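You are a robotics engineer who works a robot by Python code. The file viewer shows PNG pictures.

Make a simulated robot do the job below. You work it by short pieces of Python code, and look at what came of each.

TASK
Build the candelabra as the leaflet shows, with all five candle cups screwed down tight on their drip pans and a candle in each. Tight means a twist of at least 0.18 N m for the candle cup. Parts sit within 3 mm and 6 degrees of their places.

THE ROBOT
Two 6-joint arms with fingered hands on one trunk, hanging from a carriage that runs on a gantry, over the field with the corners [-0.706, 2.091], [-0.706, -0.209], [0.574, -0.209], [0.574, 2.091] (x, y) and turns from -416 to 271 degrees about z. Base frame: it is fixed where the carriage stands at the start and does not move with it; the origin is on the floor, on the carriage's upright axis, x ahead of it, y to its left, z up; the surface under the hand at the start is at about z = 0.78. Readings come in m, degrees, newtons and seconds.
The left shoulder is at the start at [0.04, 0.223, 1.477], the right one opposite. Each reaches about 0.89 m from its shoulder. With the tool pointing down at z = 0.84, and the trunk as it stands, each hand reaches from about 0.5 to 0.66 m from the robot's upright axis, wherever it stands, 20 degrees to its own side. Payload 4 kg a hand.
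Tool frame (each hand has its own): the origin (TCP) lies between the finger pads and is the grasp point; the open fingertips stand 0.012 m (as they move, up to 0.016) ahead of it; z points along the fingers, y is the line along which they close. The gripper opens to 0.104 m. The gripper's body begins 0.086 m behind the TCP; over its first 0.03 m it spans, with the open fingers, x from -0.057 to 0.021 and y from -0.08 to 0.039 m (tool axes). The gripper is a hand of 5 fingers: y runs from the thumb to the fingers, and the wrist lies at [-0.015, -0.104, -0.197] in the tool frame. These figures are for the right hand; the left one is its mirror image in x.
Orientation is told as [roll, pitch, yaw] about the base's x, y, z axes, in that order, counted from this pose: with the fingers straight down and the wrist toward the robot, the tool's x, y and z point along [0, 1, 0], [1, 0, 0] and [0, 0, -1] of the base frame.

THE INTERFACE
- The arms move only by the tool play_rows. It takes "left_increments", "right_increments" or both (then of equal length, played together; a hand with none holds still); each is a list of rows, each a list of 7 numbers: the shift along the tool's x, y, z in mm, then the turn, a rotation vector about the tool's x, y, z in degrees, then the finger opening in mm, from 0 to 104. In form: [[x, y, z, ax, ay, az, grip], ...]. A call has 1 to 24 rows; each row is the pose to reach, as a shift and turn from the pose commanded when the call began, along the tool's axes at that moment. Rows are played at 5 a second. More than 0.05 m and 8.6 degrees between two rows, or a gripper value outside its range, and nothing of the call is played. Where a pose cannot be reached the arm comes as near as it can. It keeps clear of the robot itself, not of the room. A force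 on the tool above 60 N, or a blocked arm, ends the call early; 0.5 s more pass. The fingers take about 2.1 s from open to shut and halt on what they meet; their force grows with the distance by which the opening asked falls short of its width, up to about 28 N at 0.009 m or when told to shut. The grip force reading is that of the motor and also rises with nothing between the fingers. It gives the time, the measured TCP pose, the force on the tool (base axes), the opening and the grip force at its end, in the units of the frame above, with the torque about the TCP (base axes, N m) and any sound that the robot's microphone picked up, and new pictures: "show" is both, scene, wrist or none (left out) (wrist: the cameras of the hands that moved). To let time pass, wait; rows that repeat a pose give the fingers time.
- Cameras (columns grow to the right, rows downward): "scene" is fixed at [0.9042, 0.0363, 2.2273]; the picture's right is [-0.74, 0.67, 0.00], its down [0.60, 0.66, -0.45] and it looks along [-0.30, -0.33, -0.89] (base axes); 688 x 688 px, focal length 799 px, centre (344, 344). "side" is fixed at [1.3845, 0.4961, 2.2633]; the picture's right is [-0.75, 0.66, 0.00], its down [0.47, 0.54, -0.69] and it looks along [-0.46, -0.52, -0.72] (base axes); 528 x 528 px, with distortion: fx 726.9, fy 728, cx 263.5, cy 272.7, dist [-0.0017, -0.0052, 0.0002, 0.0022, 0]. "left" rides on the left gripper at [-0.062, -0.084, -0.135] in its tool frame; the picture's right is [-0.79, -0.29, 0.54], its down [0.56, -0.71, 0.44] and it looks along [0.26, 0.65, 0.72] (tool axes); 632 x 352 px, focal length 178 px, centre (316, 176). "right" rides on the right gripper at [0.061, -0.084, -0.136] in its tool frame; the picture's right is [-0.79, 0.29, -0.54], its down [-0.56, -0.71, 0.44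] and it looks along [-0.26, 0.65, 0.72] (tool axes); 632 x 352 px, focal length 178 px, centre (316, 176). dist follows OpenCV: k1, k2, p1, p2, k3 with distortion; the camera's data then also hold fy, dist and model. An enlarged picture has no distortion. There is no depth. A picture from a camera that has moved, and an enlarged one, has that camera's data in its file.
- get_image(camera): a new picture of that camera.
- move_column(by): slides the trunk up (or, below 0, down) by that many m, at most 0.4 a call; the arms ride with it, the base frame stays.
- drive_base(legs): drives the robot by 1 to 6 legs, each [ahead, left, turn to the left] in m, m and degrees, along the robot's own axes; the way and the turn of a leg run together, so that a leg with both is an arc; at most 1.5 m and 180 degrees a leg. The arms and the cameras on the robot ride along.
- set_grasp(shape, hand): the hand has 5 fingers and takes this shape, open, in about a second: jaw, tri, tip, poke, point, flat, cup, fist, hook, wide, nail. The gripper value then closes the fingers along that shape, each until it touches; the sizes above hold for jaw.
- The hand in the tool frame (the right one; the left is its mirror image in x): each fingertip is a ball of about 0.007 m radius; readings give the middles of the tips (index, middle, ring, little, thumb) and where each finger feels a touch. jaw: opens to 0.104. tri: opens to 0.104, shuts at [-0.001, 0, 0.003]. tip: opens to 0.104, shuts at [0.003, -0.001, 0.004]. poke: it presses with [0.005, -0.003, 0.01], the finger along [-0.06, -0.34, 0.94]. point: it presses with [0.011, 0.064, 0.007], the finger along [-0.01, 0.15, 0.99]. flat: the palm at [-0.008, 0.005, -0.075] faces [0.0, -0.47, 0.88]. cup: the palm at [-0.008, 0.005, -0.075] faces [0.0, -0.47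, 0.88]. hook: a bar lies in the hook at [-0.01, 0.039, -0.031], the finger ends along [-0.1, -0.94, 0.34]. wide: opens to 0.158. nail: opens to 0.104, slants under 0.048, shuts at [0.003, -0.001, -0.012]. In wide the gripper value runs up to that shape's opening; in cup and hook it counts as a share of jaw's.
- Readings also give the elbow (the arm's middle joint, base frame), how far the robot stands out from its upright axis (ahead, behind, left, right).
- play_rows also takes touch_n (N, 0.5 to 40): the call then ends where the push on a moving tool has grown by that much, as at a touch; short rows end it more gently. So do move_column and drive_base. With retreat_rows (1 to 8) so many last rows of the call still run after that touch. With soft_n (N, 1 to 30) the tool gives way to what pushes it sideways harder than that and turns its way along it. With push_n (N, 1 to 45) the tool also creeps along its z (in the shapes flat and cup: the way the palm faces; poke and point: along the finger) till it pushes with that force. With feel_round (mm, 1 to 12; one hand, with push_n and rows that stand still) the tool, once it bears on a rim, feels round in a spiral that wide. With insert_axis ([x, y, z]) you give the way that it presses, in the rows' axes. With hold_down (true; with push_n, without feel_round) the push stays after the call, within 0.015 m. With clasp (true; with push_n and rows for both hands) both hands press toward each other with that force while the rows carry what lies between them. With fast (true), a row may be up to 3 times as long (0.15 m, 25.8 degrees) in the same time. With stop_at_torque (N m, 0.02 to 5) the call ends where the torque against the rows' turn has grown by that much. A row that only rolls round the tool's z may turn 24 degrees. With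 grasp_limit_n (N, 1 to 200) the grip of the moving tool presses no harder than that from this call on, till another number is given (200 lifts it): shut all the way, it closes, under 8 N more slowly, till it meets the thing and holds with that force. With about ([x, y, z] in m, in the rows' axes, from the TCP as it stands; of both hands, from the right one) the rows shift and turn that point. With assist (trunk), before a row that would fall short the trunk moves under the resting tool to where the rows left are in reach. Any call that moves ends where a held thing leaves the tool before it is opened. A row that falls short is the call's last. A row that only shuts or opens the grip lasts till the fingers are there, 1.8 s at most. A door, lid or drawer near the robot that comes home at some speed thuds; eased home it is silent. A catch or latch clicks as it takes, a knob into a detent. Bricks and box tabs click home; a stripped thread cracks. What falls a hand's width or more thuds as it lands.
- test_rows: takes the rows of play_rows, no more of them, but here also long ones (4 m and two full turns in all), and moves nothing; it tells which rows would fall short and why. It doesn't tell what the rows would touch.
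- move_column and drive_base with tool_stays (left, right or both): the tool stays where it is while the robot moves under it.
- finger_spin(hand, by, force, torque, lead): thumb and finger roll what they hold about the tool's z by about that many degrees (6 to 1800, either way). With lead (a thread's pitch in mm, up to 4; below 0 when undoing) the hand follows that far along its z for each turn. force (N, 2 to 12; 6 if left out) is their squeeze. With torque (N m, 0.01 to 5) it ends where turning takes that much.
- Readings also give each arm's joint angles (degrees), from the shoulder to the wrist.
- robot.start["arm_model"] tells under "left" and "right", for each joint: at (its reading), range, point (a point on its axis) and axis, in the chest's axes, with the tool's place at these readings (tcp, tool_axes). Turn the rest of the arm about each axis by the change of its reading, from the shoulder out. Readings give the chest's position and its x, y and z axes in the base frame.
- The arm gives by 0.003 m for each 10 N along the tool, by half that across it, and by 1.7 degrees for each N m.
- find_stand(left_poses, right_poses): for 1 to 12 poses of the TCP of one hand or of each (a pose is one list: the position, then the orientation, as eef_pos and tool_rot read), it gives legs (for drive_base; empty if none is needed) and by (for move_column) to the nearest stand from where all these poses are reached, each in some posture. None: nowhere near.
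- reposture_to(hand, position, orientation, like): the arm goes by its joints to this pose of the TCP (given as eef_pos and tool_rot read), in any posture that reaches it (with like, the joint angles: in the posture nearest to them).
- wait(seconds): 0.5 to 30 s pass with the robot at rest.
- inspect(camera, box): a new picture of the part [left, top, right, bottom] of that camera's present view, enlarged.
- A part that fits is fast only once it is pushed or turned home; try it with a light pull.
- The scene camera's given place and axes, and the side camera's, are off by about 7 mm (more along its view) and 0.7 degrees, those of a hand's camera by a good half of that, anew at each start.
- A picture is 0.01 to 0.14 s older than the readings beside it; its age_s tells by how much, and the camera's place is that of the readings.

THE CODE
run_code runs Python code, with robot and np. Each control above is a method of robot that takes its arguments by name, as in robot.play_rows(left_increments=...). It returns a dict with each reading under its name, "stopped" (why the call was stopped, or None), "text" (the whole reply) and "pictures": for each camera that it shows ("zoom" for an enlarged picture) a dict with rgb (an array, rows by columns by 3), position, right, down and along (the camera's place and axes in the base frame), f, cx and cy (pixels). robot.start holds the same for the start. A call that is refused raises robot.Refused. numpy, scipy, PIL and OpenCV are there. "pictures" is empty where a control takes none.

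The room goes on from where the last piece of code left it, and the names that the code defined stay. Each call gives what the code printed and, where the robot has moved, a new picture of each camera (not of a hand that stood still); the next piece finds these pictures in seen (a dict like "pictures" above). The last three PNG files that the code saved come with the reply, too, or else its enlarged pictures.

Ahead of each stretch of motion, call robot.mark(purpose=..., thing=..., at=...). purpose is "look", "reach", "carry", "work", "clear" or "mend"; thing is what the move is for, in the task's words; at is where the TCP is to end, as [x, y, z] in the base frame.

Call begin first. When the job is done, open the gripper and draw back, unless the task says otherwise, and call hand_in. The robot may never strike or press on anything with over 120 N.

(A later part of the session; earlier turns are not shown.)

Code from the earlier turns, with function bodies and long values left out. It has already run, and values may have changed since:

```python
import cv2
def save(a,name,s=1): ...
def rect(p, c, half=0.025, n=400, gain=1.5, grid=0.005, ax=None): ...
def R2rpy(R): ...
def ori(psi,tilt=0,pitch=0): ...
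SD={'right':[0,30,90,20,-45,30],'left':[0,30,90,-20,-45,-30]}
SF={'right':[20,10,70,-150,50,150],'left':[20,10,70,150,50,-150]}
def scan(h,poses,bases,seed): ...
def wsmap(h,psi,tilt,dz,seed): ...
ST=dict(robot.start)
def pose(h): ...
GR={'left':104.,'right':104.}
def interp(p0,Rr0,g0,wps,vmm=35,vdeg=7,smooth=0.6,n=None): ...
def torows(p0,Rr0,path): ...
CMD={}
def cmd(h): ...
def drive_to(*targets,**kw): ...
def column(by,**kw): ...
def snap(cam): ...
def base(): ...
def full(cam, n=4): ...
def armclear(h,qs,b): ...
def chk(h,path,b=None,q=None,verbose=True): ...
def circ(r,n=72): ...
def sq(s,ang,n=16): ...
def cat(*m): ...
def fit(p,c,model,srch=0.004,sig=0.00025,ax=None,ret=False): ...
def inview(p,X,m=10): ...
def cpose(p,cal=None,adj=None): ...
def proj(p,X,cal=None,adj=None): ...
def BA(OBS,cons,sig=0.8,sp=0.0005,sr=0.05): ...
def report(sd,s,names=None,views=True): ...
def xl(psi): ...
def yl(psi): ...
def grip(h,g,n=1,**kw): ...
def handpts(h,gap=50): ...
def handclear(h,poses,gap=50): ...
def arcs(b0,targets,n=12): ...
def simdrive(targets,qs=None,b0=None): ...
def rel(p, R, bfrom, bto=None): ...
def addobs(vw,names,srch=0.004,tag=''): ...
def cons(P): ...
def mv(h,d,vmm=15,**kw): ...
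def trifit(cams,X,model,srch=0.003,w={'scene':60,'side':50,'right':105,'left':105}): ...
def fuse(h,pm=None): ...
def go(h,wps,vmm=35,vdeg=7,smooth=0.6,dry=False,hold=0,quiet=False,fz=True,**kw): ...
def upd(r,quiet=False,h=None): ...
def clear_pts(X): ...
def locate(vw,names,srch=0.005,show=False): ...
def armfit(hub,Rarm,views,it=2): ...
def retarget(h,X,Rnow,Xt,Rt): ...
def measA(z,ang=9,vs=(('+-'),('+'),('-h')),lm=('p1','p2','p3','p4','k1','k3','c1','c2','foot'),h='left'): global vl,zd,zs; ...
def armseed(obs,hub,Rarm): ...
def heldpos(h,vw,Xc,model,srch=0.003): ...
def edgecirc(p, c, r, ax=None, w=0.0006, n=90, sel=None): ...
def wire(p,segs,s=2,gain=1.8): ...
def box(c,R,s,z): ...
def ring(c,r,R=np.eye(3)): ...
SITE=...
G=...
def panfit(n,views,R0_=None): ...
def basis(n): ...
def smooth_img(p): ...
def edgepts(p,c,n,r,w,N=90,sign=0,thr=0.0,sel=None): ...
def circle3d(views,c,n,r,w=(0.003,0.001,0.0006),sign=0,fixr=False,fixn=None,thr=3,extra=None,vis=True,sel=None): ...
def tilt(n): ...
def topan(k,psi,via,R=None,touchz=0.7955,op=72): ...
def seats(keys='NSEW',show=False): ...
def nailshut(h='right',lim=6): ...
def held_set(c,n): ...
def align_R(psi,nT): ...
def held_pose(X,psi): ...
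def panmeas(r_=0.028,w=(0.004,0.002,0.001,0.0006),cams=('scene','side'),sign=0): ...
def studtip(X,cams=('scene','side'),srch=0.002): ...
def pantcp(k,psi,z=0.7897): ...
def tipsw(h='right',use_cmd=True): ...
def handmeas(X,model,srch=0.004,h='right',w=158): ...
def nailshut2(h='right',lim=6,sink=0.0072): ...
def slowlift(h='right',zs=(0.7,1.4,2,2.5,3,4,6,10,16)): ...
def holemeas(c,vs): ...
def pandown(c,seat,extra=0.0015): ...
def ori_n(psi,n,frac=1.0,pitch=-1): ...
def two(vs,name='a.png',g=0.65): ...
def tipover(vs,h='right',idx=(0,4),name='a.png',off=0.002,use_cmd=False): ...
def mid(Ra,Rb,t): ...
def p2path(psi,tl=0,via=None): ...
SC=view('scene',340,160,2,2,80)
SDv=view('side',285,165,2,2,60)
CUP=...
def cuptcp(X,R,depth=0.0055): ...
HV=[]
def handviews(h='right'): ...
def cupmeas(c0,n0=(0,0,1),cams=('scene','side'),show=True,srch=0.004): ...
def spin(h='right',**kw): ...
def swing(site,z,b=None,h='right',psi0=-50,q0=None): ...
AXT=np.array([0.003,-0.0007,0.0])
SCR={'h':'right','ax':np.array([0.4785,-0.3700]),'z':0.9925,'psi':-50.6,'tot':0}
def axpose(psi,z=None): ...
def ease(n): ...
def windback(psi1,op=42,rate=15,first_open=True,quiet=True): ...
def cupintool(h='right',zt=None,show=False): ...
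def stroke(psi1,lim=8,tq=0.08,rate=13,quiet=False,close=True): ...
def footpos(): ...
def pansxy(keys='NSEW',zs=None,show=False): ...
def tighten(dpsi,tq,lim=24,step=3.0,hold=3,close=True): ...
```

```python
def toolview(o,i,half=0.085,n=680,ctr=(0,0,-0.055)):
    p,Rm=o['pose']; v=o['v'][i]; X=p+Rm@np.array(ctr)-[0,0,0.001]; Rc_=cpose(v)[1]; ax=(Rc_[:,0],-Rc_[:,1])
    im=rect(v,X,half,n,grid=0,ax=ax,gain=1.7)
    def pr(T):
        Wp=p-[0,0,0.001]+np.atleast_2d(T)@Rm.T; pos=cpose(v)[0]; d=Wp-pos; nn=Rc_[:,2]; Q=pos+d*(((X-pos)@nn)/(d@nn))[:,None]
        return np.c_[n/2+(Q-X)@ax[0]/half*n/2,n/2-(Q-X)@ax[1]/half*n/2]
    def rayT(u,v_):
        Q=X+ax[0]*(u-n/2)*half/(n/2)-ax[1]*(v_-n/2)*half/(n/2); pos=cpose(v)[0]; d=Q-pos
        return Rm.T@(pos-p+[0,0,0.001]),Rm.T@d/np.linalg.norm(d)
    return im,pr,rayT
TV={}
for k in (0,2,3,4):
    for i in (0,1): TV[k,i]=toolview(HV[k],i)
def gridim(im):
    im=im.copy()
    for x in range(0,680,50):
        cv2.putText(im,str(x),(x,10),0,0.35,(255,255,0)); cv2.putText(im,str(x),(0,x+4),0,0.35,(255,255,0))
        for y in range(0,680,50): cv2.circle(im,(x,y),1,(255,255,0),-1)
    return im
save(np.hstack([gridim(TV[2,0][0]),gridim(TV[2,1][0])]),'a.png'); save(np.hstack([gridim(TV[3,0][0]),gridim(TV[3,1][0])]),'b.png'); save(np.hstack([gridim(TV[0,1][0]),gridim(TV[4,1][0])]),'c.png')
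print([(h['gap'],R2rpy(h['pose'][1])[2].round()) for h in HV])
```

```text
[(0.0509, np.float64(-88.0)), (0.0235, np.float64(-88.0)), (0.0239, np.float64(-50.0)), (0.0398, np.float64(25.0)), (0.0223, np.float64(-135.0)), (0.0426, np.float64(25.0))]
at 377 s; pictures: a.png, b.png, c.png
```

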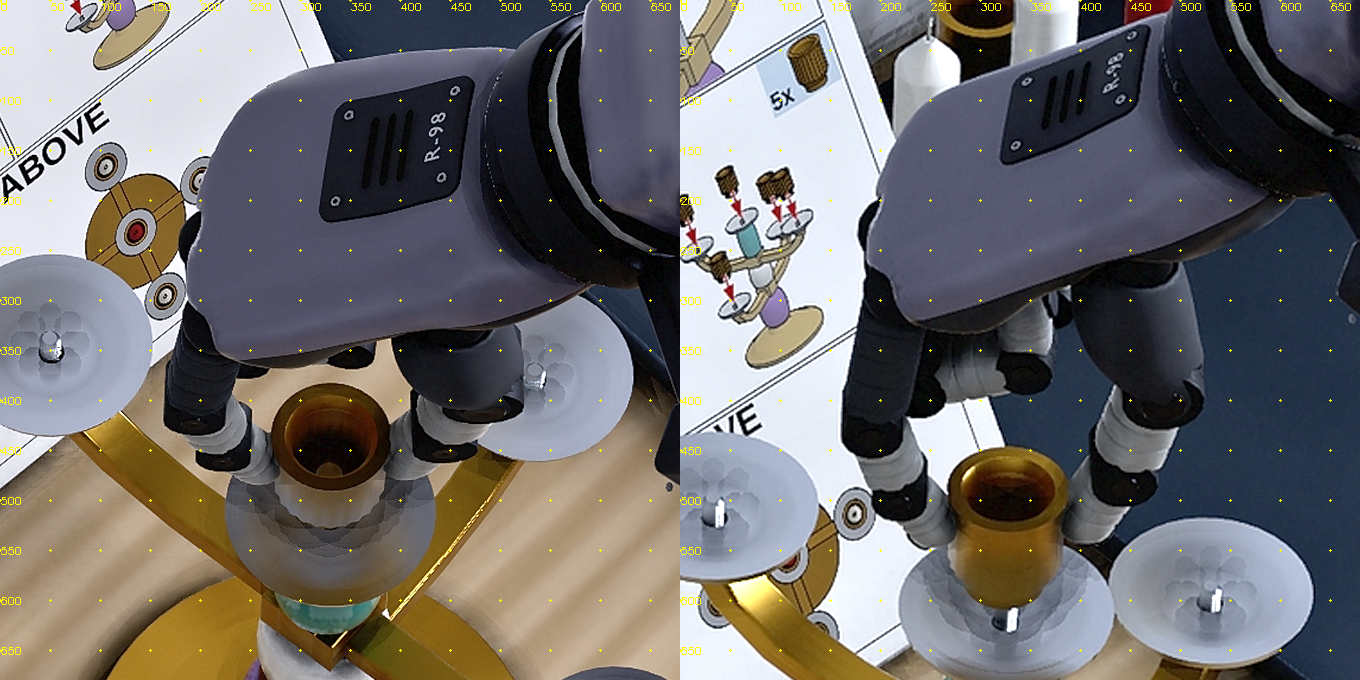

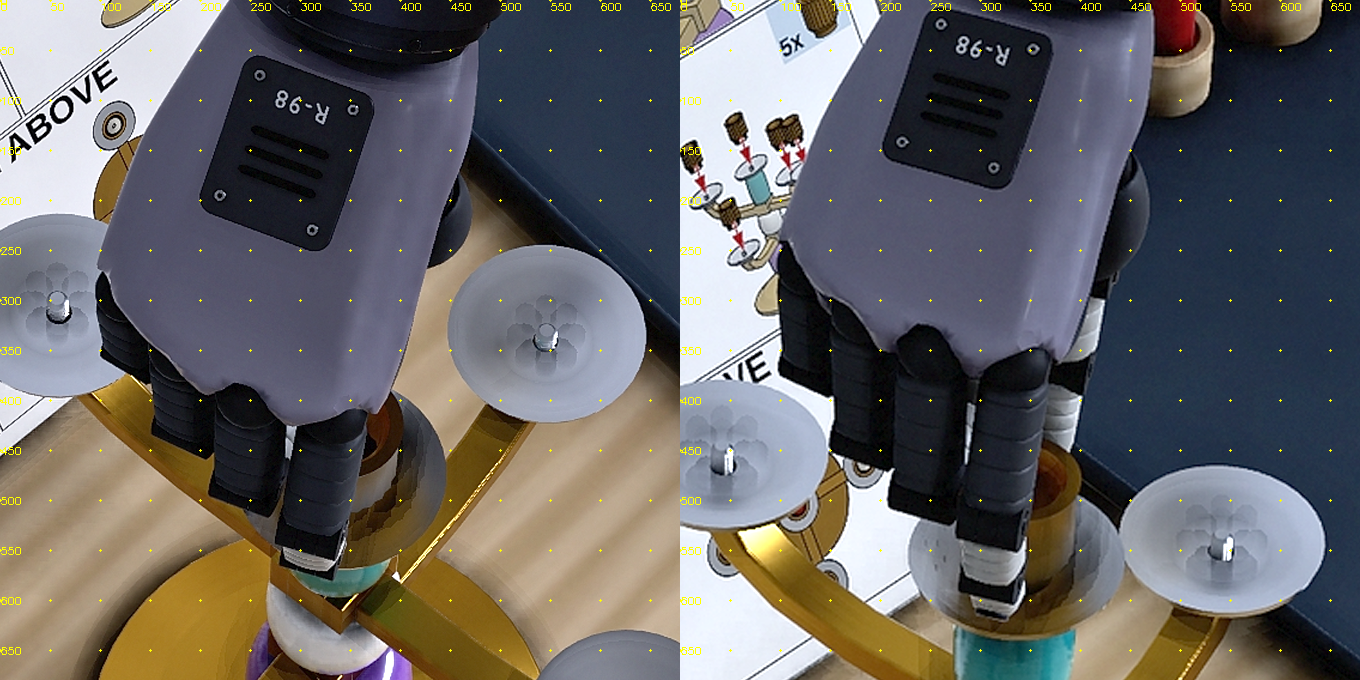

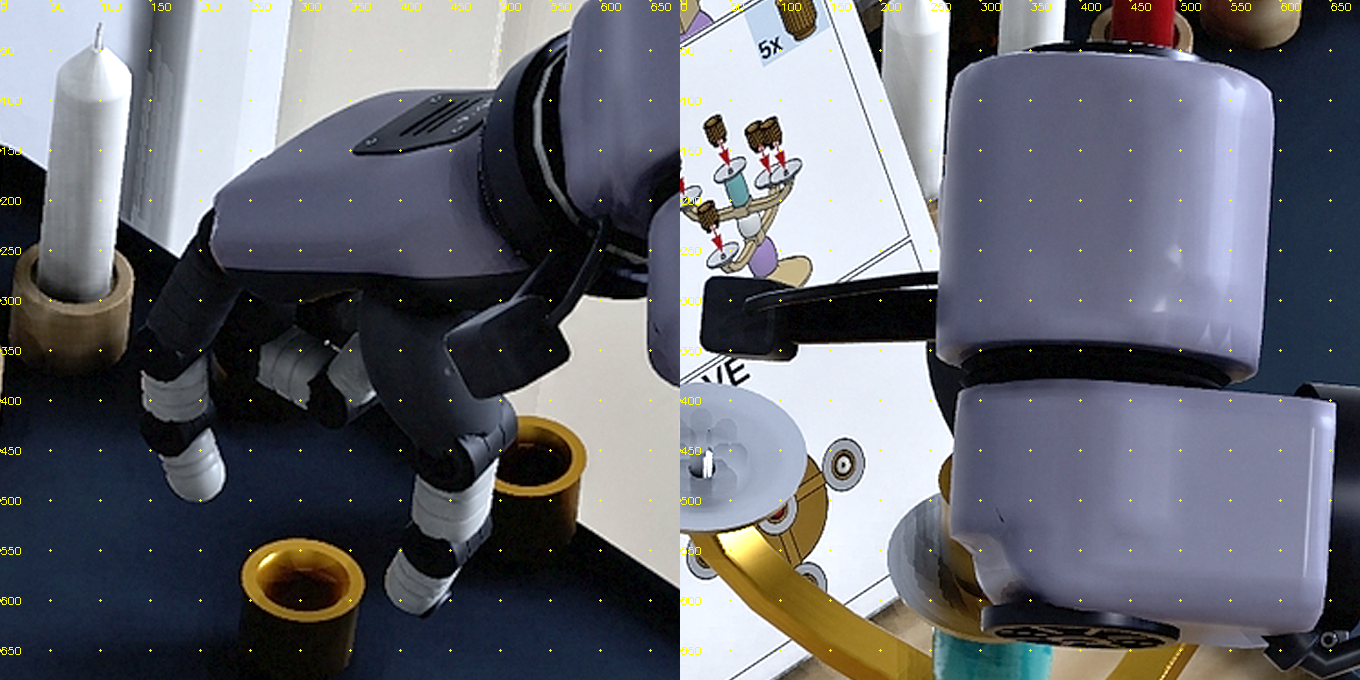

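```python
def triT(obs):
    A=np.zeros((3,3));b=np.zeros(3); L=[]
    for key,u,v in obs:
        o,d=TV[key][2](u,v); Pm=np.eye(3)-np.outer(d,d); A+=Pm; b+=Pm@o; L.append((o,d))
    X=np.linalg.solve(A,b); return (X*1000).round(1),round(1000*max(np.linalg.norm(np.cross(X-o,d)) for o,d in L),1)
F={'iPIP':(2,(184,423),(196,440)),'iDIP':(2,(222,461),(220,500)),'tMCP':(2,(490,411),(483,409)),'tIP':(2,(452,451),(448,490)),'mDIP':(2,(352,358),(347,374)),'palmc':(2,(215,355),(220,310)),
'mPIP':(3,(242,505),(245,505)),'rPIP':(3,(180,447),(180,455)),'lPIP':(3,(122,368),(125,385)),'iMCP':(3,(330,425),(332,370)),'mMCP':(3,(245,400),(250,345)),'rMCP':(3,(180,372),(180,322)),'lMCP':(3,(112,290),(117,265)),'iPIPo':(3,(312,540),(312,528)),'scr1':(2,(335,201),(335,146)),'scr2':(2,(441,177),(440,100))}
for k,(j,a,b) in F.items(): print(k,triT([((j,0),*a),((j,1),*b)]))
def handcaps(gap=31,h='right'):
    g=(gap-31)/2
    C=[((7.5,19+g,4),(8.5,27.5+g*.85,-11),7.3),((8.5,27.5+g*.85,-11),(9.5,34+g*.6,-30),8),((9.5,34+g*.6,-30),(10,26,-69),8.8),
       ((0,-21-g,3),(2,-30-g*.9,-12),8.5),((2,-30-g*.9,-12),(4,-38-g*.6,-37),10),((4,-38-g*.6,-37),(3,-33-g*.25,-62),14),((3,-33-g*.25,-62),(0,-32,-85),17),
       ((-10,27,-72),(-10,25,-32),8.8),((-10,25,-32),(-10,-1,-33),8),((-10,-1,-33),(-10,-4,-47),7.5),
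       ((-30,23,-76),(-29,22,-39),8.5),((-29,22,-39),(-27,-2,-41),8),((-27,-2,-41),(-26,-7,-55),7.5),
       ((-49,15,-82),(-47,15,-51),8),((-47,15,-51),(-44,-4,-50),7.5),((-44,-4,-50),(-42,-9,-62),7),
       ((10,24,-72),(9,-45,-120),13),((-10,24,-78),(-10,-45,-125),15),((-30,19,-82),(-28,-45,-125),14),((-47,12,-86),(-38,-45,-122),12),
       ((8,-20,-92),(4,-52,-108),14),((-36,-15,-92),(-34,-52,-110),14),
       ((-15,-62,-135),(-15,-70,-143),38),((-15,-85,-170),(-15,-104,-197),45),((66,-90,-143),(64,-86,-138),17),((60,-92,-148),(15,-85,-160),8)]
    C=[(np.array(a)/1000,np.array(b)/1000,r/1000) for a,b,r in C]
    if h=='left': C=[(a*[-1,1,1],b*[-1,1,1],r) for a,b,r in C]
    return C
def drawcaps(key,gap):
    im,pr,_=TV[key]; im=im.copy()
    for a,b,r in handcaps(gap):
        u=pr([a,b]); rr=r/0.085*340; d=u[1]-u[0]; nn=np.array([-d[1],d[0]])/max(np.linalg.norm(d),1e-6)*rr
        for q in u: cv2.circle(im,tuple(int(x) for x in q),int(rr),(0,255,0),1)
        for s in (1,-1): cv2.line(im,tuple(int(x) for x in u[0]+s*nn),tuple(int(x) for x in u[1]+s*nn),(0,255,0),1)
    return im
save(np.hstack([drawcaps((2,0),29),drawcaps((2,1),29)]),'a.png'); save(np.hstack([drawcaps((3,0),40),drawcaps((3,1),40)]),'b.png'); save(np.hstack([drawcaps((0,0),51),drawcaps((0,1),51)]),'c.png')
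```

```text
iPIP (array([ 16.7,  35.3, -31.5]), np.float64(1.7))
iDIP (array([ 16. ,  27. , -10.5]), np.float64(0.0))
tMCP (array([ 10.2, -38.3, -46. ]), np.float64(1.1))
tIP (array([  6.1, -30.5, -12.3]), np.float64(0.6))
mDIP (array([ -2.3,  -2.7, -41.4]), np.float64(0.6))
palmc (array([ 22.1,  28.7, -82.2]), np.float64(0.2))
mPIP (array([ -8.9,  41. , -31. ]), np.float64(0.3))
rPIP (array([-29.3,  33.3, -33.5]), np.float64(0.1))
lPIP (array([-49.8,  20.8, -38.9]), np.float64(0.6))
iMCP (array([  9.8,  33.7, -78.6]), np.float64(0.2))
mMCP (array([-10.9,  37. , -82.1]), np.float64(0.1))
rMCP (array([-28.8,  36.5, -82.7]), np.float64(0.5))
lMCP (array([-52.8,  20.2, -78.8]), np.float64(0.3))
iPIPo (array([ 10.8,  44.7, -34.1]), np.float64(0.3))
scr1 (array([  -7.6,    4.3, -112.8]), np.float64(0.2))
scr2 (array([  -7.6,  -20.5, -130.9]), np.float64(0.2))
at 377 s; pictures: a.png, b.png, c.png
```

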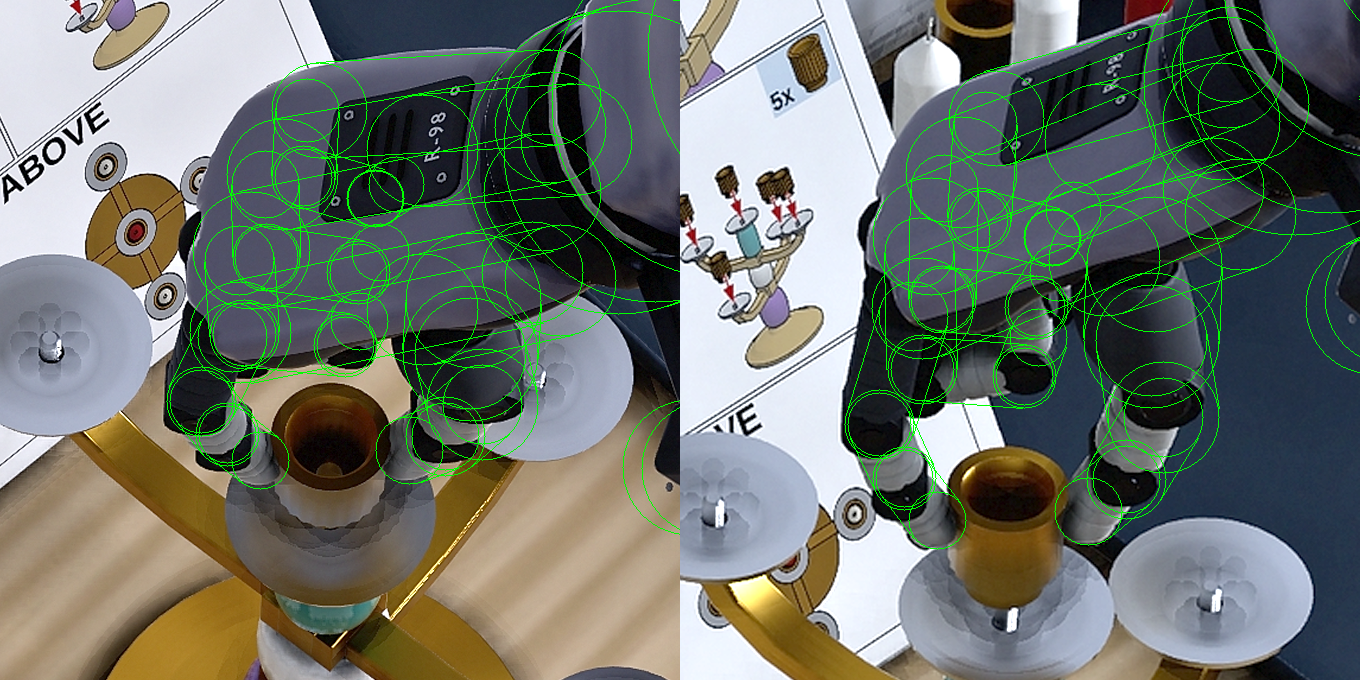

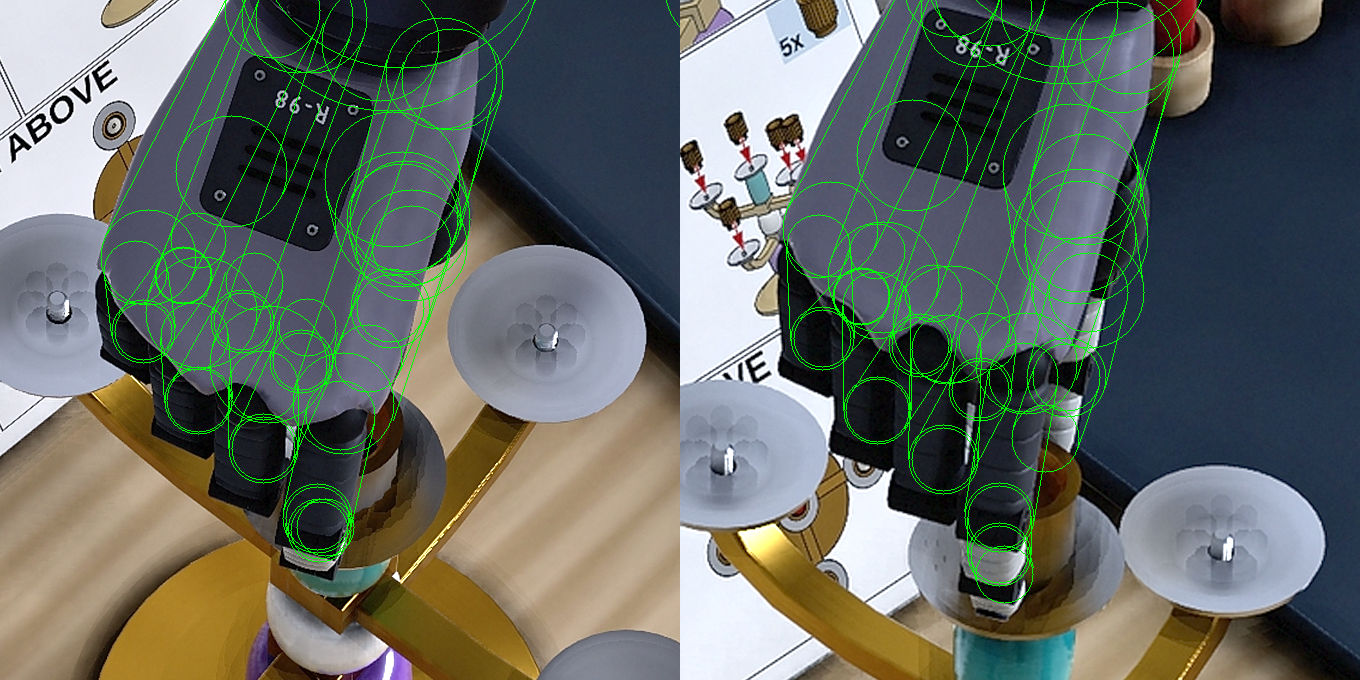

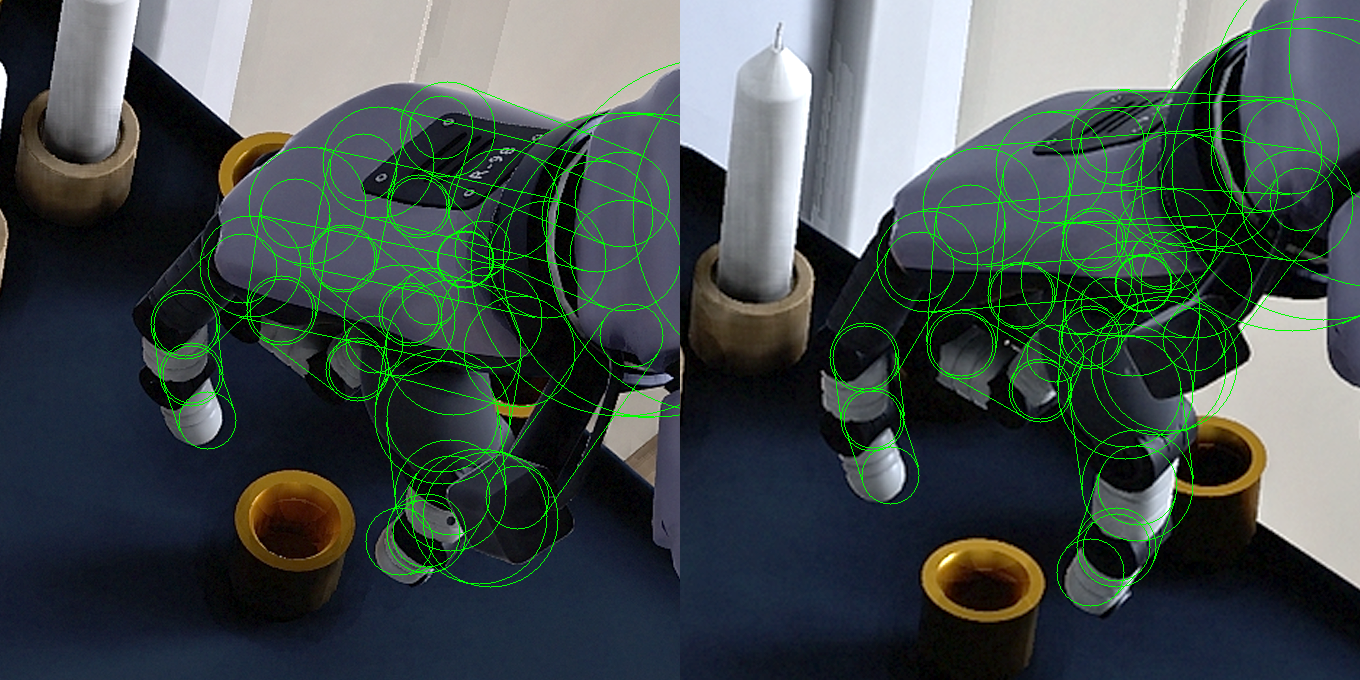

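```python
def handcaps(gap=31,h='right'):
    g=(gap-29)/2
    iT,iD,iP,iM=(7.3,19+g,4.5),(9,27+g*.9,-10.5),(9.5,35+g*.6,-31.5),(10,28,-76)
    tT,tI,tM,tC=(-1,-21-g,3.5),(-1.5,-30.5-g*.9,-12),(1,-38-g*.6,-43),(1,-33-g*.25,-66)
    C=[(iT,iD,7.3),(iD,iP,8.3),(iP,iM,9),(tT,tI,8.8),(tI,tM,10.3),(tM,tC,12),(tC,(0,-32,-88),17),
       ((-10,30,-79),(-9.5,34,-33),9),((-9.5,34,-33),(-10,2,-33),8),((-10,2,-33),(-10,-4,-47),7.5),
       ((-30,28,-80),(-29,27,-37),8.7),((-29,27,-37),(-27,0,-41),8),((-27,0,-41),(-26,-7,-55),7.5),
       ((-50,16,-80),(-49,16,-43),8),((-49,16,-43),(-44,-4,-49),7.5),((-44,-4,-49),(-42,-9,-62),7),
       ((10,24,-79),(9,-45,-120),13),((-10,26,-83),(-10,-45,-125),14),((-30,23,-84),(-28,-45,-125),13),((-47,12,-86),(-38,-45,-122),11),
       ((8,-20,-92),(4,-52,-108),14),((-36,-15,-92),(-34,-52,-110),14),
       ((-15,-62,-135),(-15,-70,-143),38),((-15,-85,-170),(-15,-104,-197),45),((66,-90,-143),(64,-86,-138),17),((60,-92,-148),(15,-85,-160),8)]
    C=[(np.array(a)/1000,np.array(b)/1000,r/1000) for a,b,r in C]
    if h=='left': C=[(a*[-1,1,1],b*[-1,1,1],r) for a,b,r in C]
    return C
CN=['iDist','iMid','iProx','tDist','tProx','tMeta','thenar','mProx','mMid','mDist','rProx','rMid','rDist','lProx','lMid','lDist','palmI','palmM','palmR','palmL','palmT','palmH','flange','wrist','cam','camarm']
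_sp={}
def spheres(gap,h='right'):
    if (gap,h) not in _sp:
        Pts=[];Rs=[];Id=[]
        for i,(a,b,r) in enumerate(handcaps(gap,h)):
            n=max(2,int(np.linalg.norm(b-a)/0.005)+1)
            for t in np.linspace(0,1,n): Pts.append(a+(b-a)*t); Rs.append(r); Id.append(i)
        _sp[gap,h]=(np.array(Pts),np.array(Rs),np.array(Id))
    return _sp[gap,h]
def dcyl(X,c,r,z0,z1):
    dr=np.linalg.norm(X[...,:2]-np.array(c[:2]),axis=-1)-r; dz=np.maximum(z0-X[...,2],X[...,2]-z1)
    return np.where((dr>0)|(dz>0),np.hypot(np.maximum(dr,0),np.maximum(dz,0)),np.maximum(dr,dz))
def dcandle(X,c,ztip):  # ztip: top of the wax cone
    return np.minimum(np.minimum(dcyl(X,c,0.010,ztip-0.1,ztip-0.010),dcyl(X,c,0.006,ztip-0.012,ztip-0.004)),dcyl(X,c,0.002,ztip-0.01,ztip+0.007))
def obst_cand(X,skip=None,cups='C',candles=''):
    d={}
    for k in 'CNSEW':
        s=SITE[k]
        if k!=skip:
            d['pan'+k]=dcyl(X,s,0.028,s[2],s[2]+0.0075)
            if k in cups: d['cup'+k]=dcyl(X,s,0.0157,s[2],s[2]+0.036)
            if k in candles: d['candle'+k]=dcandle(X,s,s[2]+0.112)
    return d
def clr(p,R,obst,gap=42,h='right',off=0.002,**kw):
    Pts,Rs,Id=spheres(gap,h); X=p-[0,0,off]+Pts@R.T; best=(9,)
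    for k,v in obst(X,**kw).items():
        v=v-Rs; j=np.argmin(v)
        if v[j]<best[0]: best=(v[j],k,CN[Id[j]])
    return best
for k in 'NSEW':
    out={}
    for psi in range(40,-161,-10):
        R=ori(psi); p=SITE[k]+[0,0,0.0315]-R@AXT; b=clr(p,R,obst_cand,skip=k,cups='CNSEW'); out[psi]=int(b[0]*1000)
    print(k,out)
# candles
CANDLE={}; ims=[]
for i,x in enumerate((0.270,0.220,0.170,0.119,0.070)):
    X=np.array([x,-0.614,0.802]); ims+=[rect(p,X,0.03,240,gain=1.6,grid=0.005) for p in (SC,SDv)]
ax=(np.array([-1.,0,0]),np.array([0,0,1.]))
save(np.vstack([rect(p,[0.17,-0.614,0.845],0.135,1100,gain=1.5,grid=0.01,ax=ax)[250:850] for p in (SC,SDv)]),'a.png')
```

```text
N {40: 41, 30: 36, 20: 33, 10: 28, 0: 24, -10: 22, -20: 24, -30: 29, -40: 32, -50: 35, -60: 36, -70: 32, -80: 30, -90: 29, -100: 29, -110: 31, -120: 34, -130: 39, -140: 44, -150: 49, -160: 55}
S {40: 43, 30: 49, 20: 55, 10: 60, 0: 64, -10: 59, -20: 53, -30: 47, -40: 41, -50: 35, -60: 31, -70: 27, -80: 25, -90: 24, -100: 26, -110: 28, -120: 32, -130: 37, -140: 40, -150: 35, -160: 32}
E {40: 27, 30: 22, 20: 18, 10: 17, 0: 17, -10: 20, -20: 22, -30: 23, -40: 24, -50: 24, -60: 19, -70: 16, -80: 13, -90: 8, -100: 7, -110: 10, -120: 15, -130: 19, -140: 22, -150: 25, -160: 25}
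W {40: 22, 30: 25, 20: 25, 10: 23, 0: 22, -10: 23, -20: 26, -30: 30, -40: 35, -50: 41, -60: 48, -70: 54, -80: 59, -90: 57, -100: 51, -110: 45, -120: 40, -130: 33, -140: 27, -150: 22, -160: 18}
at 377 s; pictures: a.png
```

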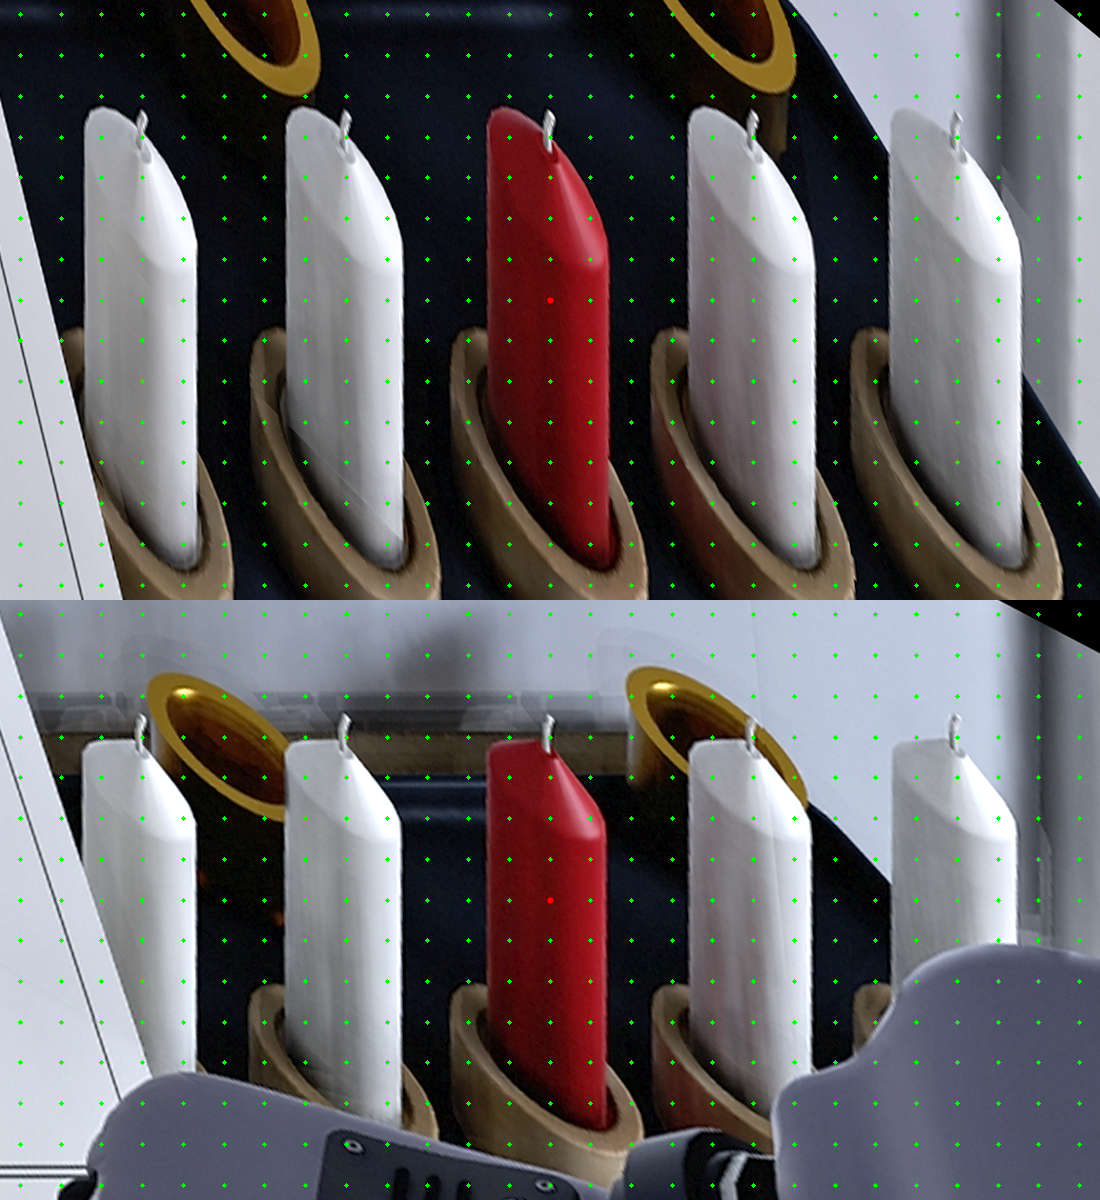

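```python
CANDLE={'w1':np.array([0.270,-0.614]),'w2':np.array([0.220,-0.614]),'red':np.array([0.170,-0.614]),'w3':np.array([0.1202,-0.614]),'w4':np.array([0.0703,-0.614])}
def obst_tray(X,gone=(),cups=('c3','c4')):
    d={'wall':X[...,1]+0.707,'tray':X[...,2]-0.782}
    for k,c in CANDLE.items():
        if k not in gone: d[k]=dcandle(X,c,0.8805)
        d['h'+k]=dcyl(X,c,0.0168,0.78,0.805)
    for k in cups: d[k]=dcyl(X,CUP[k],0.0157,0.78,0.814)
    a=np.array([-0.5035,0.778]);b=np.array([-0.652,1.044]); t=np.clip(((X[...,1:]-a)@(b-a))/((b-a)@(b-a)),0,1)
    d['leaf']=np.hypot(np.linalg.norm(X[...,1:]-(a+t[...,None]*(b-a)),axis=-1),np.maximum(0.325-X[...,0],0))
    return d
def gpose(k,psi,roll,pitch,depth=0.008,h='right',c=None):
    R=ori(psi,roll,pitch); pc=np.array([0.003 if h=='right' else -0.003,-0.0007,0.004]); c=CUP[k] if c is None else c
    return np.array([c[0],c[1],0.814-depth+0.002])-R@pc,R
def search(k,h='right',gone=(),gap=40,depth=0.008,psis=range(-180,180,10),rolls=range(-50,51,5),pitches=range(-20,21,5),top=6):
    Pts,Rs,Id=spheres(gap,h); res=[]
    oth=tuple(x for x in ('c3','c4') if x!=k)
    for psi in psis:
        A=[(psi,ro,pi) for ro in rolls for pi in pitches]; PR=[gpose(k,*a,depth,h) for a in A]
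        X=np.stack([p-[0,0,0.002]+Pts@R.T for p,R in PR]); D=obst_tray(X,gone,oth); names=list(D); M=np.stack([D[n_]-Rs for n_ in names],1)
        for a,m in zip(A,M):
            j=np.unravel_index(np.argmin(m),m.shape); res.append((round(float(m[j])*1000,1),a,names[j[0]],CN[Id[j[1]]]))
    res.sort(key=lambda x:-x[0]); return res
print('roll>0 leans the hand to', ori(0,10,0)@[0,0,-1], ' pitch>0', ori(0,0,10)@[0,0,-1])
RES={}
for k in ('c3','c4'):
    for h in ('right','left'):
        res=search(k,h); RES[k,h]=res; print(k,h,res[:5]); print('   near-upright',[x for x in res if np.hypot(x[1][1],x[1][2])<=15][:3])
```

```text
roll>0 leans the hand to [ 0.     -0.1736  0.9848]  pitch>0 [0.1736 0.     0.9848]
c3 right [(1.7, (-150, 10, 20), 'wall', 'iProx'), (1.4, (-150, 5, 15), 'wall', 'iProx'), (0.5, (-150, 10, 15), 'w3', 'lProx'), (0.4, (-140, 15, 10), 'w3', 'palmL'), (0.3, (10, -20, 0), 'wall', 'lProx')]
   near-upright [(-0.1, (-150, -5, 0), 'wall', 'cam'), (-1.1, (-140, 5, 5), 'wall', 'iProx'), (-1.1, (-140, 10, 10), 'wall', 'iProx')]
c3 left [(2.2, (-30, 10, -15), 'wall', 'iProx'), (1.6, (-30, -10, 20), 'w2', 'lMid'), (0.7, (-30, 10, -10), 'wall', 'iProx'), (0.6, (-30, 5, -5), 'w2', 'lMid'), (0.2, (-40, 5, -10), 'wall', 'iProx')]
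   near-upright [(0.7, (-30, 10, -10), 'wall', 'iProx'), (0.6, (-30, 5, -5), 'w2', 'lMid'), (0.2, (-40, 5, -10), 'wall', 'iProx')]
c4 right [(7.9, (-170, 15, 20), 'w4', 'thenar'), (7.9, (-160, 15, 20), 'w4', 'thenar'), (6.5, (-160, 10, 10), 'w4', 'palmH'), (5.8, (-150, 10, 5), 'w4', 'thenar'), (5.4, (-160, 15, 15), 'w4', 'thenar')]
   near-upright [(6.5, (-160, 10, 10), 'w4', 'palmH'), (5.8, (-150, 10, 5), 'w4', 'thenar'), (4.5, (-150, 10, 10), 'wall', 'iProx')]
c4 left [(6.8, (150, 15, 20), 'tray', 'iDist'), (3.2, (160, 20, 15), 'w4', 'palmI'), (2.2, (160, 15, 20), 'wall', 'lProx'), (2.2, (160, 20, 20), 'w4', 'palmT'), (2.0, (160, 20, 0), 'w4', 'palmI')]
   near-upright [(1.7, (-30, -5, 10), 'w3', 'lProx'), (1.5, (-30, 0, 5), 'wall', 'iProx'), (0.5, (-40, -10, 5), 'wall', 'iProx')]
at 377 s; pictures: none, as the robot has not moved
```

```python
from scipy.optimize import minimize
def score(k,a,h,gone,gap,c=None,oth=None,ret=False):
    depth=0.0055+0.0157*abs(np.tan(np.radians(a[2])))
    p,R=gpose(k,*a,depth,h,c); b=clr(p,R,obst_tray,gap,h,gone=gone,cups=tuple(x for x in ('c3','c4') if x!=k) if oth is None else oth)
    return b if ret else b[0]
def refine(k,h,gone,gap=38,c=None,starts=None,maxtilt=32):
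    out=[]
    if starts is None:
        res=search(k,h,gone,gap,0.007,psis=range(-180,180,15),rolls=range(-30,31,10),pitches=range(-20,21,10)); starts=[]
        for x in res:
            if all(abs((x[1][0]-s[0]+180)%360-180)>35 for s in starts): starts.append(x[1])
            if len(starts)==3: break
    for s in starts:
        f=lambda a:-score(k,a,h,gone,gap,c)*1000+0.03*np.hypot(a[1],a[2])+max(0,np.hypot(a[1],a[2])-maxtilt)+max(0,abs(a[2])-18)
        o=minimize(f,np.array(s,float),method='Nelder-Mead',options=dict(xatol=0.3,fatol=0.05,initial_simplex=np.array(s)+np.r_[[np.zeros(3)],np.eye(3)*6]))
        b=score(k,o.x,h,gone,gap,c,ret=True); out.append((round(b[0]*1000,1),o.x.round().tolist(),b[1],b[2]))
    return sorted(out,reverse=True)
for k,gs in (('c3',[(),('red',),('w2',),('w3',),('w1',),('red','w2')]),('c4',[(),('w4',),('w3',)])):
    for g in gs:
        for h in ('right','left'): print(k,g,h,refine(k,h,g))
```

```text
c3 () right [(np.float64(3.6), [16.0, -22.0, -6.0], 'red', 'palmI'), (np.float64(3.0), [-152.0, 7.0, 17.0], 'wall', 'iProx'), (np.float64(-1.5), [-60.0, -25.0, 1.0], 'red', 'tMeta')]
c3 () left [(np.float64(1.3), [-31.0, -7.0, 18.0], 'wall', 'iProx'), (np.float64(0.8), [158.0, 11.0, 18.0], 'wall', 'lProx'), (np.float64(-0.1), [-103.0, 8.0, -10.0], 'wall', 'mProx')]
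c3 ('red',) right [(np.float64(9.1), [-163.0, 10.0, 6.0], 'wall', 'cam'), (np.float64(5.6), [12.0, -25.0, -14.0], 'w3', 'palmI'), (np.float64(5.5), [-44.0, -21.0, -17.0], 'wall', 'lProx')]
c3 ('red',) left [(np.float64(9.5), [155.0, 20.0, 12.0], 'tray', 'iDist'), (np.float64(6.0), [-112.0, 31.0, -9.0], 'w2', 'tProx'), (np.float64(1.3), [-31.0, -7.0, 18.0], 'wall', 'iProx')]
c3 ('w2',) right [(np.float64(8.8), [26.0, -19.0, 11.0], 'wall', 'lMid'), (np.float64(3.4), [-77.0, -29.0, -10.0], 'wall', 'iProx'), (np.float64(3.0), [-152.0, 7.0, 17.0], 'wall', 'iProx')]
c3 ('w2',) left [(np.float64(9.9), [-22.0, -9.0, 10.0], 'red', 'thenar'), (np.float64(9.8), [-23.0, -8.0, 9.0], 'red', 'thenar'), (np.float64(3.3), [-87.0, -12.0, -18.0], 'wall', 'iProx')]
c3 ('w3',) right [(np.float64(4.3), [-148.0, 19.0, 18.0], 'red', 'palmH'), (np.float64(3.6), [16.0, -22.0, -6.0], 'red', 'palmI'), (np.float64(-1.5), [-60.0, -25.0, 1.0], 'red', 'tMeta')]
c3 ('w3',) left [(np.float64(1.3), [-31.0, -7.0, 18.0], 'wall', 'iProx'), (np.float64(0.8), [158.0, 11.0, 18.0], 'wall', 'lProx'), (np.float64(-0.1), [-103.0, 8.0, -10.0], 'wall', 'mProx')]
c3 ('w1',) right [(np.float64(3.6), [16.0, -22.0, -6.0], 'red', 'palmI'), (np.float64(3.0), [-152.0, 7.0, 17.0], 'wall', 'iProx'), (np.float64(-1.5), [-60.0, -25.0, 1.0], 'red', 'tMeta')]
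c3 ('w1',) left [(np.float64(1.3), [-31.0, -7.0, 18.0], 'wall', 'iProx'), (np.float64(0.8), [158.0, 11.0, 18.0], 'wall', 'lProx'), (np.float64(-0.1), [-103.0, 8.0, -10.0], 'wall', 'mProx')]
c3 ('red', 'w2') right [(np.float64(17.0), [-162.0, 12.0, -0.0], 'tray', 'tDist'), (np.float64(12.9), [20.0, -28.0, 0.0], 'hw2', 'iMid'), (np.float64(9.2), [-37.0, -30.0, -12.0], 'hred', 'tProx')]
c3 ('red', 'w2') left [(np.float64(17.6), [-14.0, -14.0, 3.0], 'tray', 'tDist'), (np.float64(11.6), [171.0, 31.0, 8.0], 'wall', 'lProx'), (np.float64(9.0), [-143.0, 30.0, -11.0], 'wall', 'lProx')]
c4 () right [(np.float64(9.9), [-158.0, 10.0, 13.0], 'w4', 'thenar'), (np.float64(4.5), [24.0, -15.0, 15.0], 'wall', 'lProx'), (np.float64(2.8), [-67.0, 2.0, -18.0], 'w4', 'thenar')]
c4 () left [(np.float64(6.7), [153.0, 16.0, 16.0], 'w4', 'palmI'), (np.float64(3.3), [-29.0, -2.0, 4.0], 'wall', 'iProx'), (np.float64(-1.5), [-70.0, 4.0, -15.0], 'wall', 'iProx')]
c4 ('w4',) right [(np.float64(16.0), [20.0, -32.0, -3.0], 'w3', 'iProx'), (np.float64(16.0), [-159.0, 26.0, 7.0], 'wall', 'iMid'), (np.float64(9.8), [-52.0, -25.0, -15.0], 'tray', 'tDist')]
c4 ('w4',) left [(np.float64(11.6), [-15.0, -10.0, -8.0], 'w3', 'lProx'), (np.float64(11.0), [151.0, 22.0, 9.0], 'tray', 'iDist'), (np.float64(10.4), [-134.0, 29.0, -13.0], 'wall', 'lProx')]
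c4 ('w3',) right [(np.float64(9.9), [-158.0, 10.0, 13.0], 'w4', 'thenar'), (np.float64(5.3), [26.0, -14.0, 18.0], 'w4', 'palmI'), (np.float64(2.8), [-67.0, 2.0, -18.0], 'w4', 'thenar')]
c4 ('w3',) left [(np.float64(8.3), [-23.0, -13.0, 17.0], 'tray', 'iDist'), (np.float64(6.7), [153.0, 16.0, 16.0], 'w4', 'palmI'), (np.float64(0.3), [-123.0, 2.0, -18.0], 'wall', 'lProx')]
at 377 s; pictures: none, as the robot has not moved
```

```python
print(G.shape,G.min(0),G.max(0),SD,SF)
print(ST['left_joint angles'],ST['left_elbow'])
g=robot.get_image(camera='side')['pictures']['side']
```

```text
(1800, 4) [   0.12    -0.1   -110.       1.342] [  0.57   0.35 -30.     1.4 ] {'right': [0, 30, 90, 20, -45, 30], 'left': [0, 30, 90, -20, -45, -30]} {'right': [20, 10, 70, -150, 50, 150], 'left': [20, 10, 70, 150, 50, -150]}
[-4.4, 38.8, 0.0, 133.5, 28.0, -85.7, 25.6] [0.5994, 0.5933, 1.1284]
at 377 s; pictures: none, as the robot has not moved
```

```python
G2=np.array([(x,y,hd,z) for x in np.arange(-0.3,0.575,0.058) for y in np.arange(-0.2,0.36,0.05) for hd in np.arange(-150,-19,10) for z in (1.399,)]); print(len(G2))
def gp(k,a,h='right',up=0):
    p,R=gpose(k,*a,0.0055+0.0157*abs(np.tan(np.radians(a[2]))),h); return (p+[0,0,up],R)
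def sitep(k,psi,h='right',up=0.0315): R=ori(psi); return (SITE[k]+[0,0,up],R)
TT={}
def addT(name,h,alts):
    ms=[scan(h,a,G2,SD[h])[0].min(0) for a in alts]; TT[name]=(np.max(ms,0),np.argmax(ms,0))
addT('c3','right',[[gp('c3',(-163,10,6),up=0.09),gp('c3',(-163,10,6))]])
addT('c4','right',[[gp('c4',(-158,10,13),up=0.09),gp('c4',(-158,10,13))]])
addT('c3L','left',[[gp('c3',(-22,-9,10),'left',up=0.09),gp('c3',(-22,-9,10),'left')]])
addT('c4L','left',[[gp('c4',(-15,-10,-8),'left',up=0.09),gp('c4',(-15,-10,-8),'left')]])
def show2(keys,n=6,cols=None):
    m=np.min([TT[k][0] for k in keys],0); print(keys)
    for i in np.argsort(-m)[:n]: print('  ',G2[i].round(2),[(k,int(TT[k][0][i]),int(TT[k][1][i])) for k in (cols or keys)])
show2(['c3']); show2(['c3','c4']); show2(['c3L']); show2(['c3L','c4L'])
```

```text
2688
['c3']
   [  0.51  -0.   -50.     1.4 ] [('c3', 39, 0)]
   [  0.57  -0.   -60.     1.4 ] [('c3', 39, 0)]
   [  0.57  -0.05 -60.     1.4 ] [('c3', 38, 0)]
   [  0.51   0.05 -50.     1.4 ] [('c3', 37, 0)]
   [  0.57  -0.1  -60.     1.4 ] [('c3', 37, 0)]
   [  0.45   0.05 -40.     1.4 ] [('c3', 35, 0)]
['c3', 'c4']
   [  0.57  -0.05 -60.     1.4 ] [('c3', 38, 0), ('c4', 35, 0)]
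   [  0.57  -0.1  -80.     1.4 ] [('c3', 34, 0), ('c4', 36, 0)]
   [  0.57  -0.1  -70.     1.4 ] [('c3', 32, 0), ('c4', 46, 0)]
   [  0.57  -0.15 -80.     1.4 ] [('c3', 31, 0), ('c4', 45, 0)]
   [  0.57  -0.15 -70.     1.4 ] [('c3', 31, 0), ('c4', 32, 0)]
   [  0.51  -0.05 -70.     1.4 ] [('c3', 31, 0), ('c4', 40, 0)]
['c3L']
   [  -0.3   -0.1 -110.     1.4] [('c3L', 49, 0)]
   [  -0.3   -0.2 -100.     1.4] [('c3L', 44, 0)]
   [  -0.3    -0.15 -100.      1.4 ] [('c3L', 42, 0)]
   [  -0.18   -0.05 -120.      1.4 ] [('c3L', 42, 0)]
   [  -0.24   -0.05 -110.      1.4 ] [('c3L', 42, 0)]
   [  -0.18   -0.   -120.      1.4 ] [('c3L', 42, 0)]
['c3L', 'c4L']
   [  -0.3    -0.05 -110.      1.4 ] [('c3L', 33, 0), ('c4L', 34, 0)]
   [  -0.24   -0.05 -110.      1.4 ] [('c3L', 42, 0), ('c4L', 32, 0)]
   [  -0.3   -0.1 -110.     1.4] [('c3L', 49, 0), ('c4L', 31, 0)]
   [  -0.24   -0.   -120.      1.4 ] [('c3L', 34, 0), ('c4L', 30, 0)]
   [  -0.3   -0.1 -100.     1.4] [('c3L', 39, 0), ('c4L', 30, 0)]
   [  -0.3    -0.15 -100.      1.4 ] [('c3L', 42, 0), ('c4L', 30, 0)]
at 377 s; pictures: none, as the robot has not moved
```

```python
def breakdown(k,a,gap=37,h='right',gone=(),depth=None,thr=0.008,c=None,up=None):
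    depth=depth or 0.0055+0.0157*abs(np.tan(np.radians(a[2]))); p,R=gpose(k,*a,depth,h,c)
    if up is not None: p=p+up
    Pts,Rs,Id=spheres(gap,h); X=p-[0,0,0.002]+Pts@R.T; out=[]
    for n_,v in obst_tray(X,gone,tuple(x for x in ('c3','c4') if x!=k)).items():
        v=v-Rs
        for i in np.unique(Id[v<thr]): j=np.where(Id==i)[0]; jj=j[np.argmin(v[j])]; out.append((round(float(v[jj])*1000,1),n_,CN[i],round(float(X[jj,2]),3)))
    print(a,sorted(out))
for a in [(-152,7,17),(-150,5,10),(-155,5,5),(-150,0,0),(-145,5,5),(-140,10,5),(-135,15,5),(-160,5,5),(16,-22,-6),(20,-20,0)]: breakdown('c3',a)
print()
for a in [(-158,10,13),(-158,10,8),(-155,10,5),(-155,8,0)]: breakdown('c4',a,thr=0.011)
```

```text
(-152, 7, 17) [(2.7, 'red', 'lDist', 0.863), (2.8, 'w3', 'lProx', 0.872), (3.0, 'red', 'lMid', 0.849), (3.3, 'wall', 'cam', 0.977), (3.4, 'wall', 'iProx', 0.827), (3.8, 'wall', 'palmI', 0.876), (4.1, 'wall', 'iMid', 0.827), (4.4, 'w3', 'palmL', 0.879), (5.8, 'red', 'palmH', 0.901), (7.6, 'tray', 'iDist', 0.797)]
(-150, 5, 10) [(-2.1, 'red', 'lDist', 0.868), (-0.6, 'red', 'lMid', 0.854), (3.3, 'wall', 'iProx', 0.835), (4.0, 'wall', 'iMid', 0.835), (4.4, 'red', 'palmH', 0.899), (5.1, 'wall', 'palmI', 0.883), (7.2, 'w3', 'lProx', 0.87)]
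(-155, 5, 5) [(-8.2, 'red', 'lDist', 0.863), (-8.0, 'red', 'lMid', 0.856), (2.1, 'red', 'palmH', 0.9), (5.9, 'red', 'palmL', 0.901), (7.2, 'red', 'lProx', 0.848), (7.7, 'red', 'rDist', 0.864), (8.0, 'wall', 'iProx', 0.84)]
(-150, 0, 0) [(-4.5, 'red', 'lMid', 0.862), (-4.0, 'red', 'lDist', 0.868), (4.0, 'wall', 'iProx', 0.844), (4.7, 'wall', 'iMid', 0.844), (6.2, 'wall', 'palmI', 0.891)]
(-145, 5, 5) [(-3.2, 'red', 'lDist', 0.869), (-0.6, 'red', 'lMid', 0.856), (2.1, 'wall', 'iProx', 0.84), (2.8, 'wall', 'iMid', 0.84), (3.0, 'red', 'palmH', 0.9), (6.4, 'wall', 'palmI', 0.888), (7.7, 'wall', 'iDist', 0.819), (8.0, 'w2', 'tMeta', 0.857)]
(-140, 10, 5) [(-1.0, 'red', 'palmH', 0.898), (-0.1, 'red', 'lDist', 0.865), (1.6, 'wall', 'iProx', 0.84), (2.3, 'wall', 'iMid', 0.84), (3.3, 'red', 'lMid', 0.851), (3.8, 'w2', 'tMeta', 0.856), (5.4, 'w3', 'lProx', 0.874), (5.5, 'w2', 'tProx', 0.856), (6.4, 'w2', 'thenar', 0.878), (6.5, 'wall', 'iDist', 0.82), (7.5, 'red', 'rDist', 0.861)]
(-135, 15, 5) [(0.2, 'red', 'palmH', 0.896), (1.1, 'wall', 'iProx', 0.84), (1.8, 'wall', 'iMid', 0.84), (2.4, 'w2', 'tMeta', 0.855), (2.9, 'w3', 'palmL', 0.88), (3.4, 'w3', 'lProx', 0.873), (4.1, 'w2', 'tProx', 0.855), (5.5, 'wall', 'iDist', 0.82), (5.7, 'red', 'lDist', 0.86), (6.4, 'w2', 'thenar', 0.877), (7.3, 'red', 'thenar', 0.877), (7.9, 'red', 'rDist', 0.857)]
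(-160, 5, 5) [(-9.7, 'red', 'lMid', 0.856), (-9.2, 'red', 'lDist', 0.856), (0.4, 'wall', 'cam', 0.966), (2.1, 'red', 'lProx', 0.848), (2.8, 'red', 'palmL', 0.897), (3.3, 'red', 'palmH', 0.9), (7.7, 'red', 'rDist', 0.864), (7.7, 'red', 'rMid', 0.849)]
(16, -22, -6) [(3.1, 'red', 'palmI', 0.893), (3.6, 'w2', 'iProx', 0.863), (4.0, 'wall', 'lProx', 0.871), (4.5, 'wall', 'lMid', 0.871), (5.2, 'wall', 'lDist', 0.873), (7.6, 'wall', 'wrist', 0.966), (7.7, 'w2', 'iMid', 0.841)]
(20, -20, 0) [(0.4, 'w2', 'iProx', 0.872), (3.9, 'wall', 'wrist', 0.978), (4.6, 'wall', 'lMid', 0.874), (4.6, 'wall', 'lProx', 0.87), (5.1, 'wall', 'lDist', 0.874), (5.2, 'w2', 'palmI', 0.884), (6.9, 'w2', 'iMid', 0.84), (7.3, 'wall', 'flange', 0.953), (7.5, 'red', 'palmI', 0.896)]

(-158, 10, 13) [(9.0, 'wall', 'cam', 0.971), (9.5, 'wall', 'iProx', 0.832), (10.2, 'wall', 'iMid', 0.832), (10.4, 'w4', 'thenar', 0.879), (10.6, 'tray', 'iDist', 0.8), (10.7, 'w4', 'palmH', 0.906)]
(-158, 10, 8) [(5.6, 'w4', 'palmH', 0.904), (9.6, 'w4', 'thenar', 0.879), (9.8, 'w4', 'lDist', 0.864)]
(-155, 10, 5) [(4.6, 'w4', 'palmH', 0.901), (8.4, 'w4', 'thenar', 0.878), (9.2, 'w4', 'lDist', 0.865), (10.0, 'wall', 'iProx', 0.84), (10.7, 'wall', 'iMid', 0.84), (10.9, 'w4', 'rDist', 0.861)]
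(-155, 8, 0) [(0.9, 'w4', 'palmH', 0.9), (3.1, 'w4', 'lDist', 0.868), (7.0, 'w4', 'rDist', 0.863), (7.5, 'w4', 'lMid', 0.854), (10.7, 'wall', 'iProx', 0.845)]
at 377 s; pictures: none, as the robot has not moved
```

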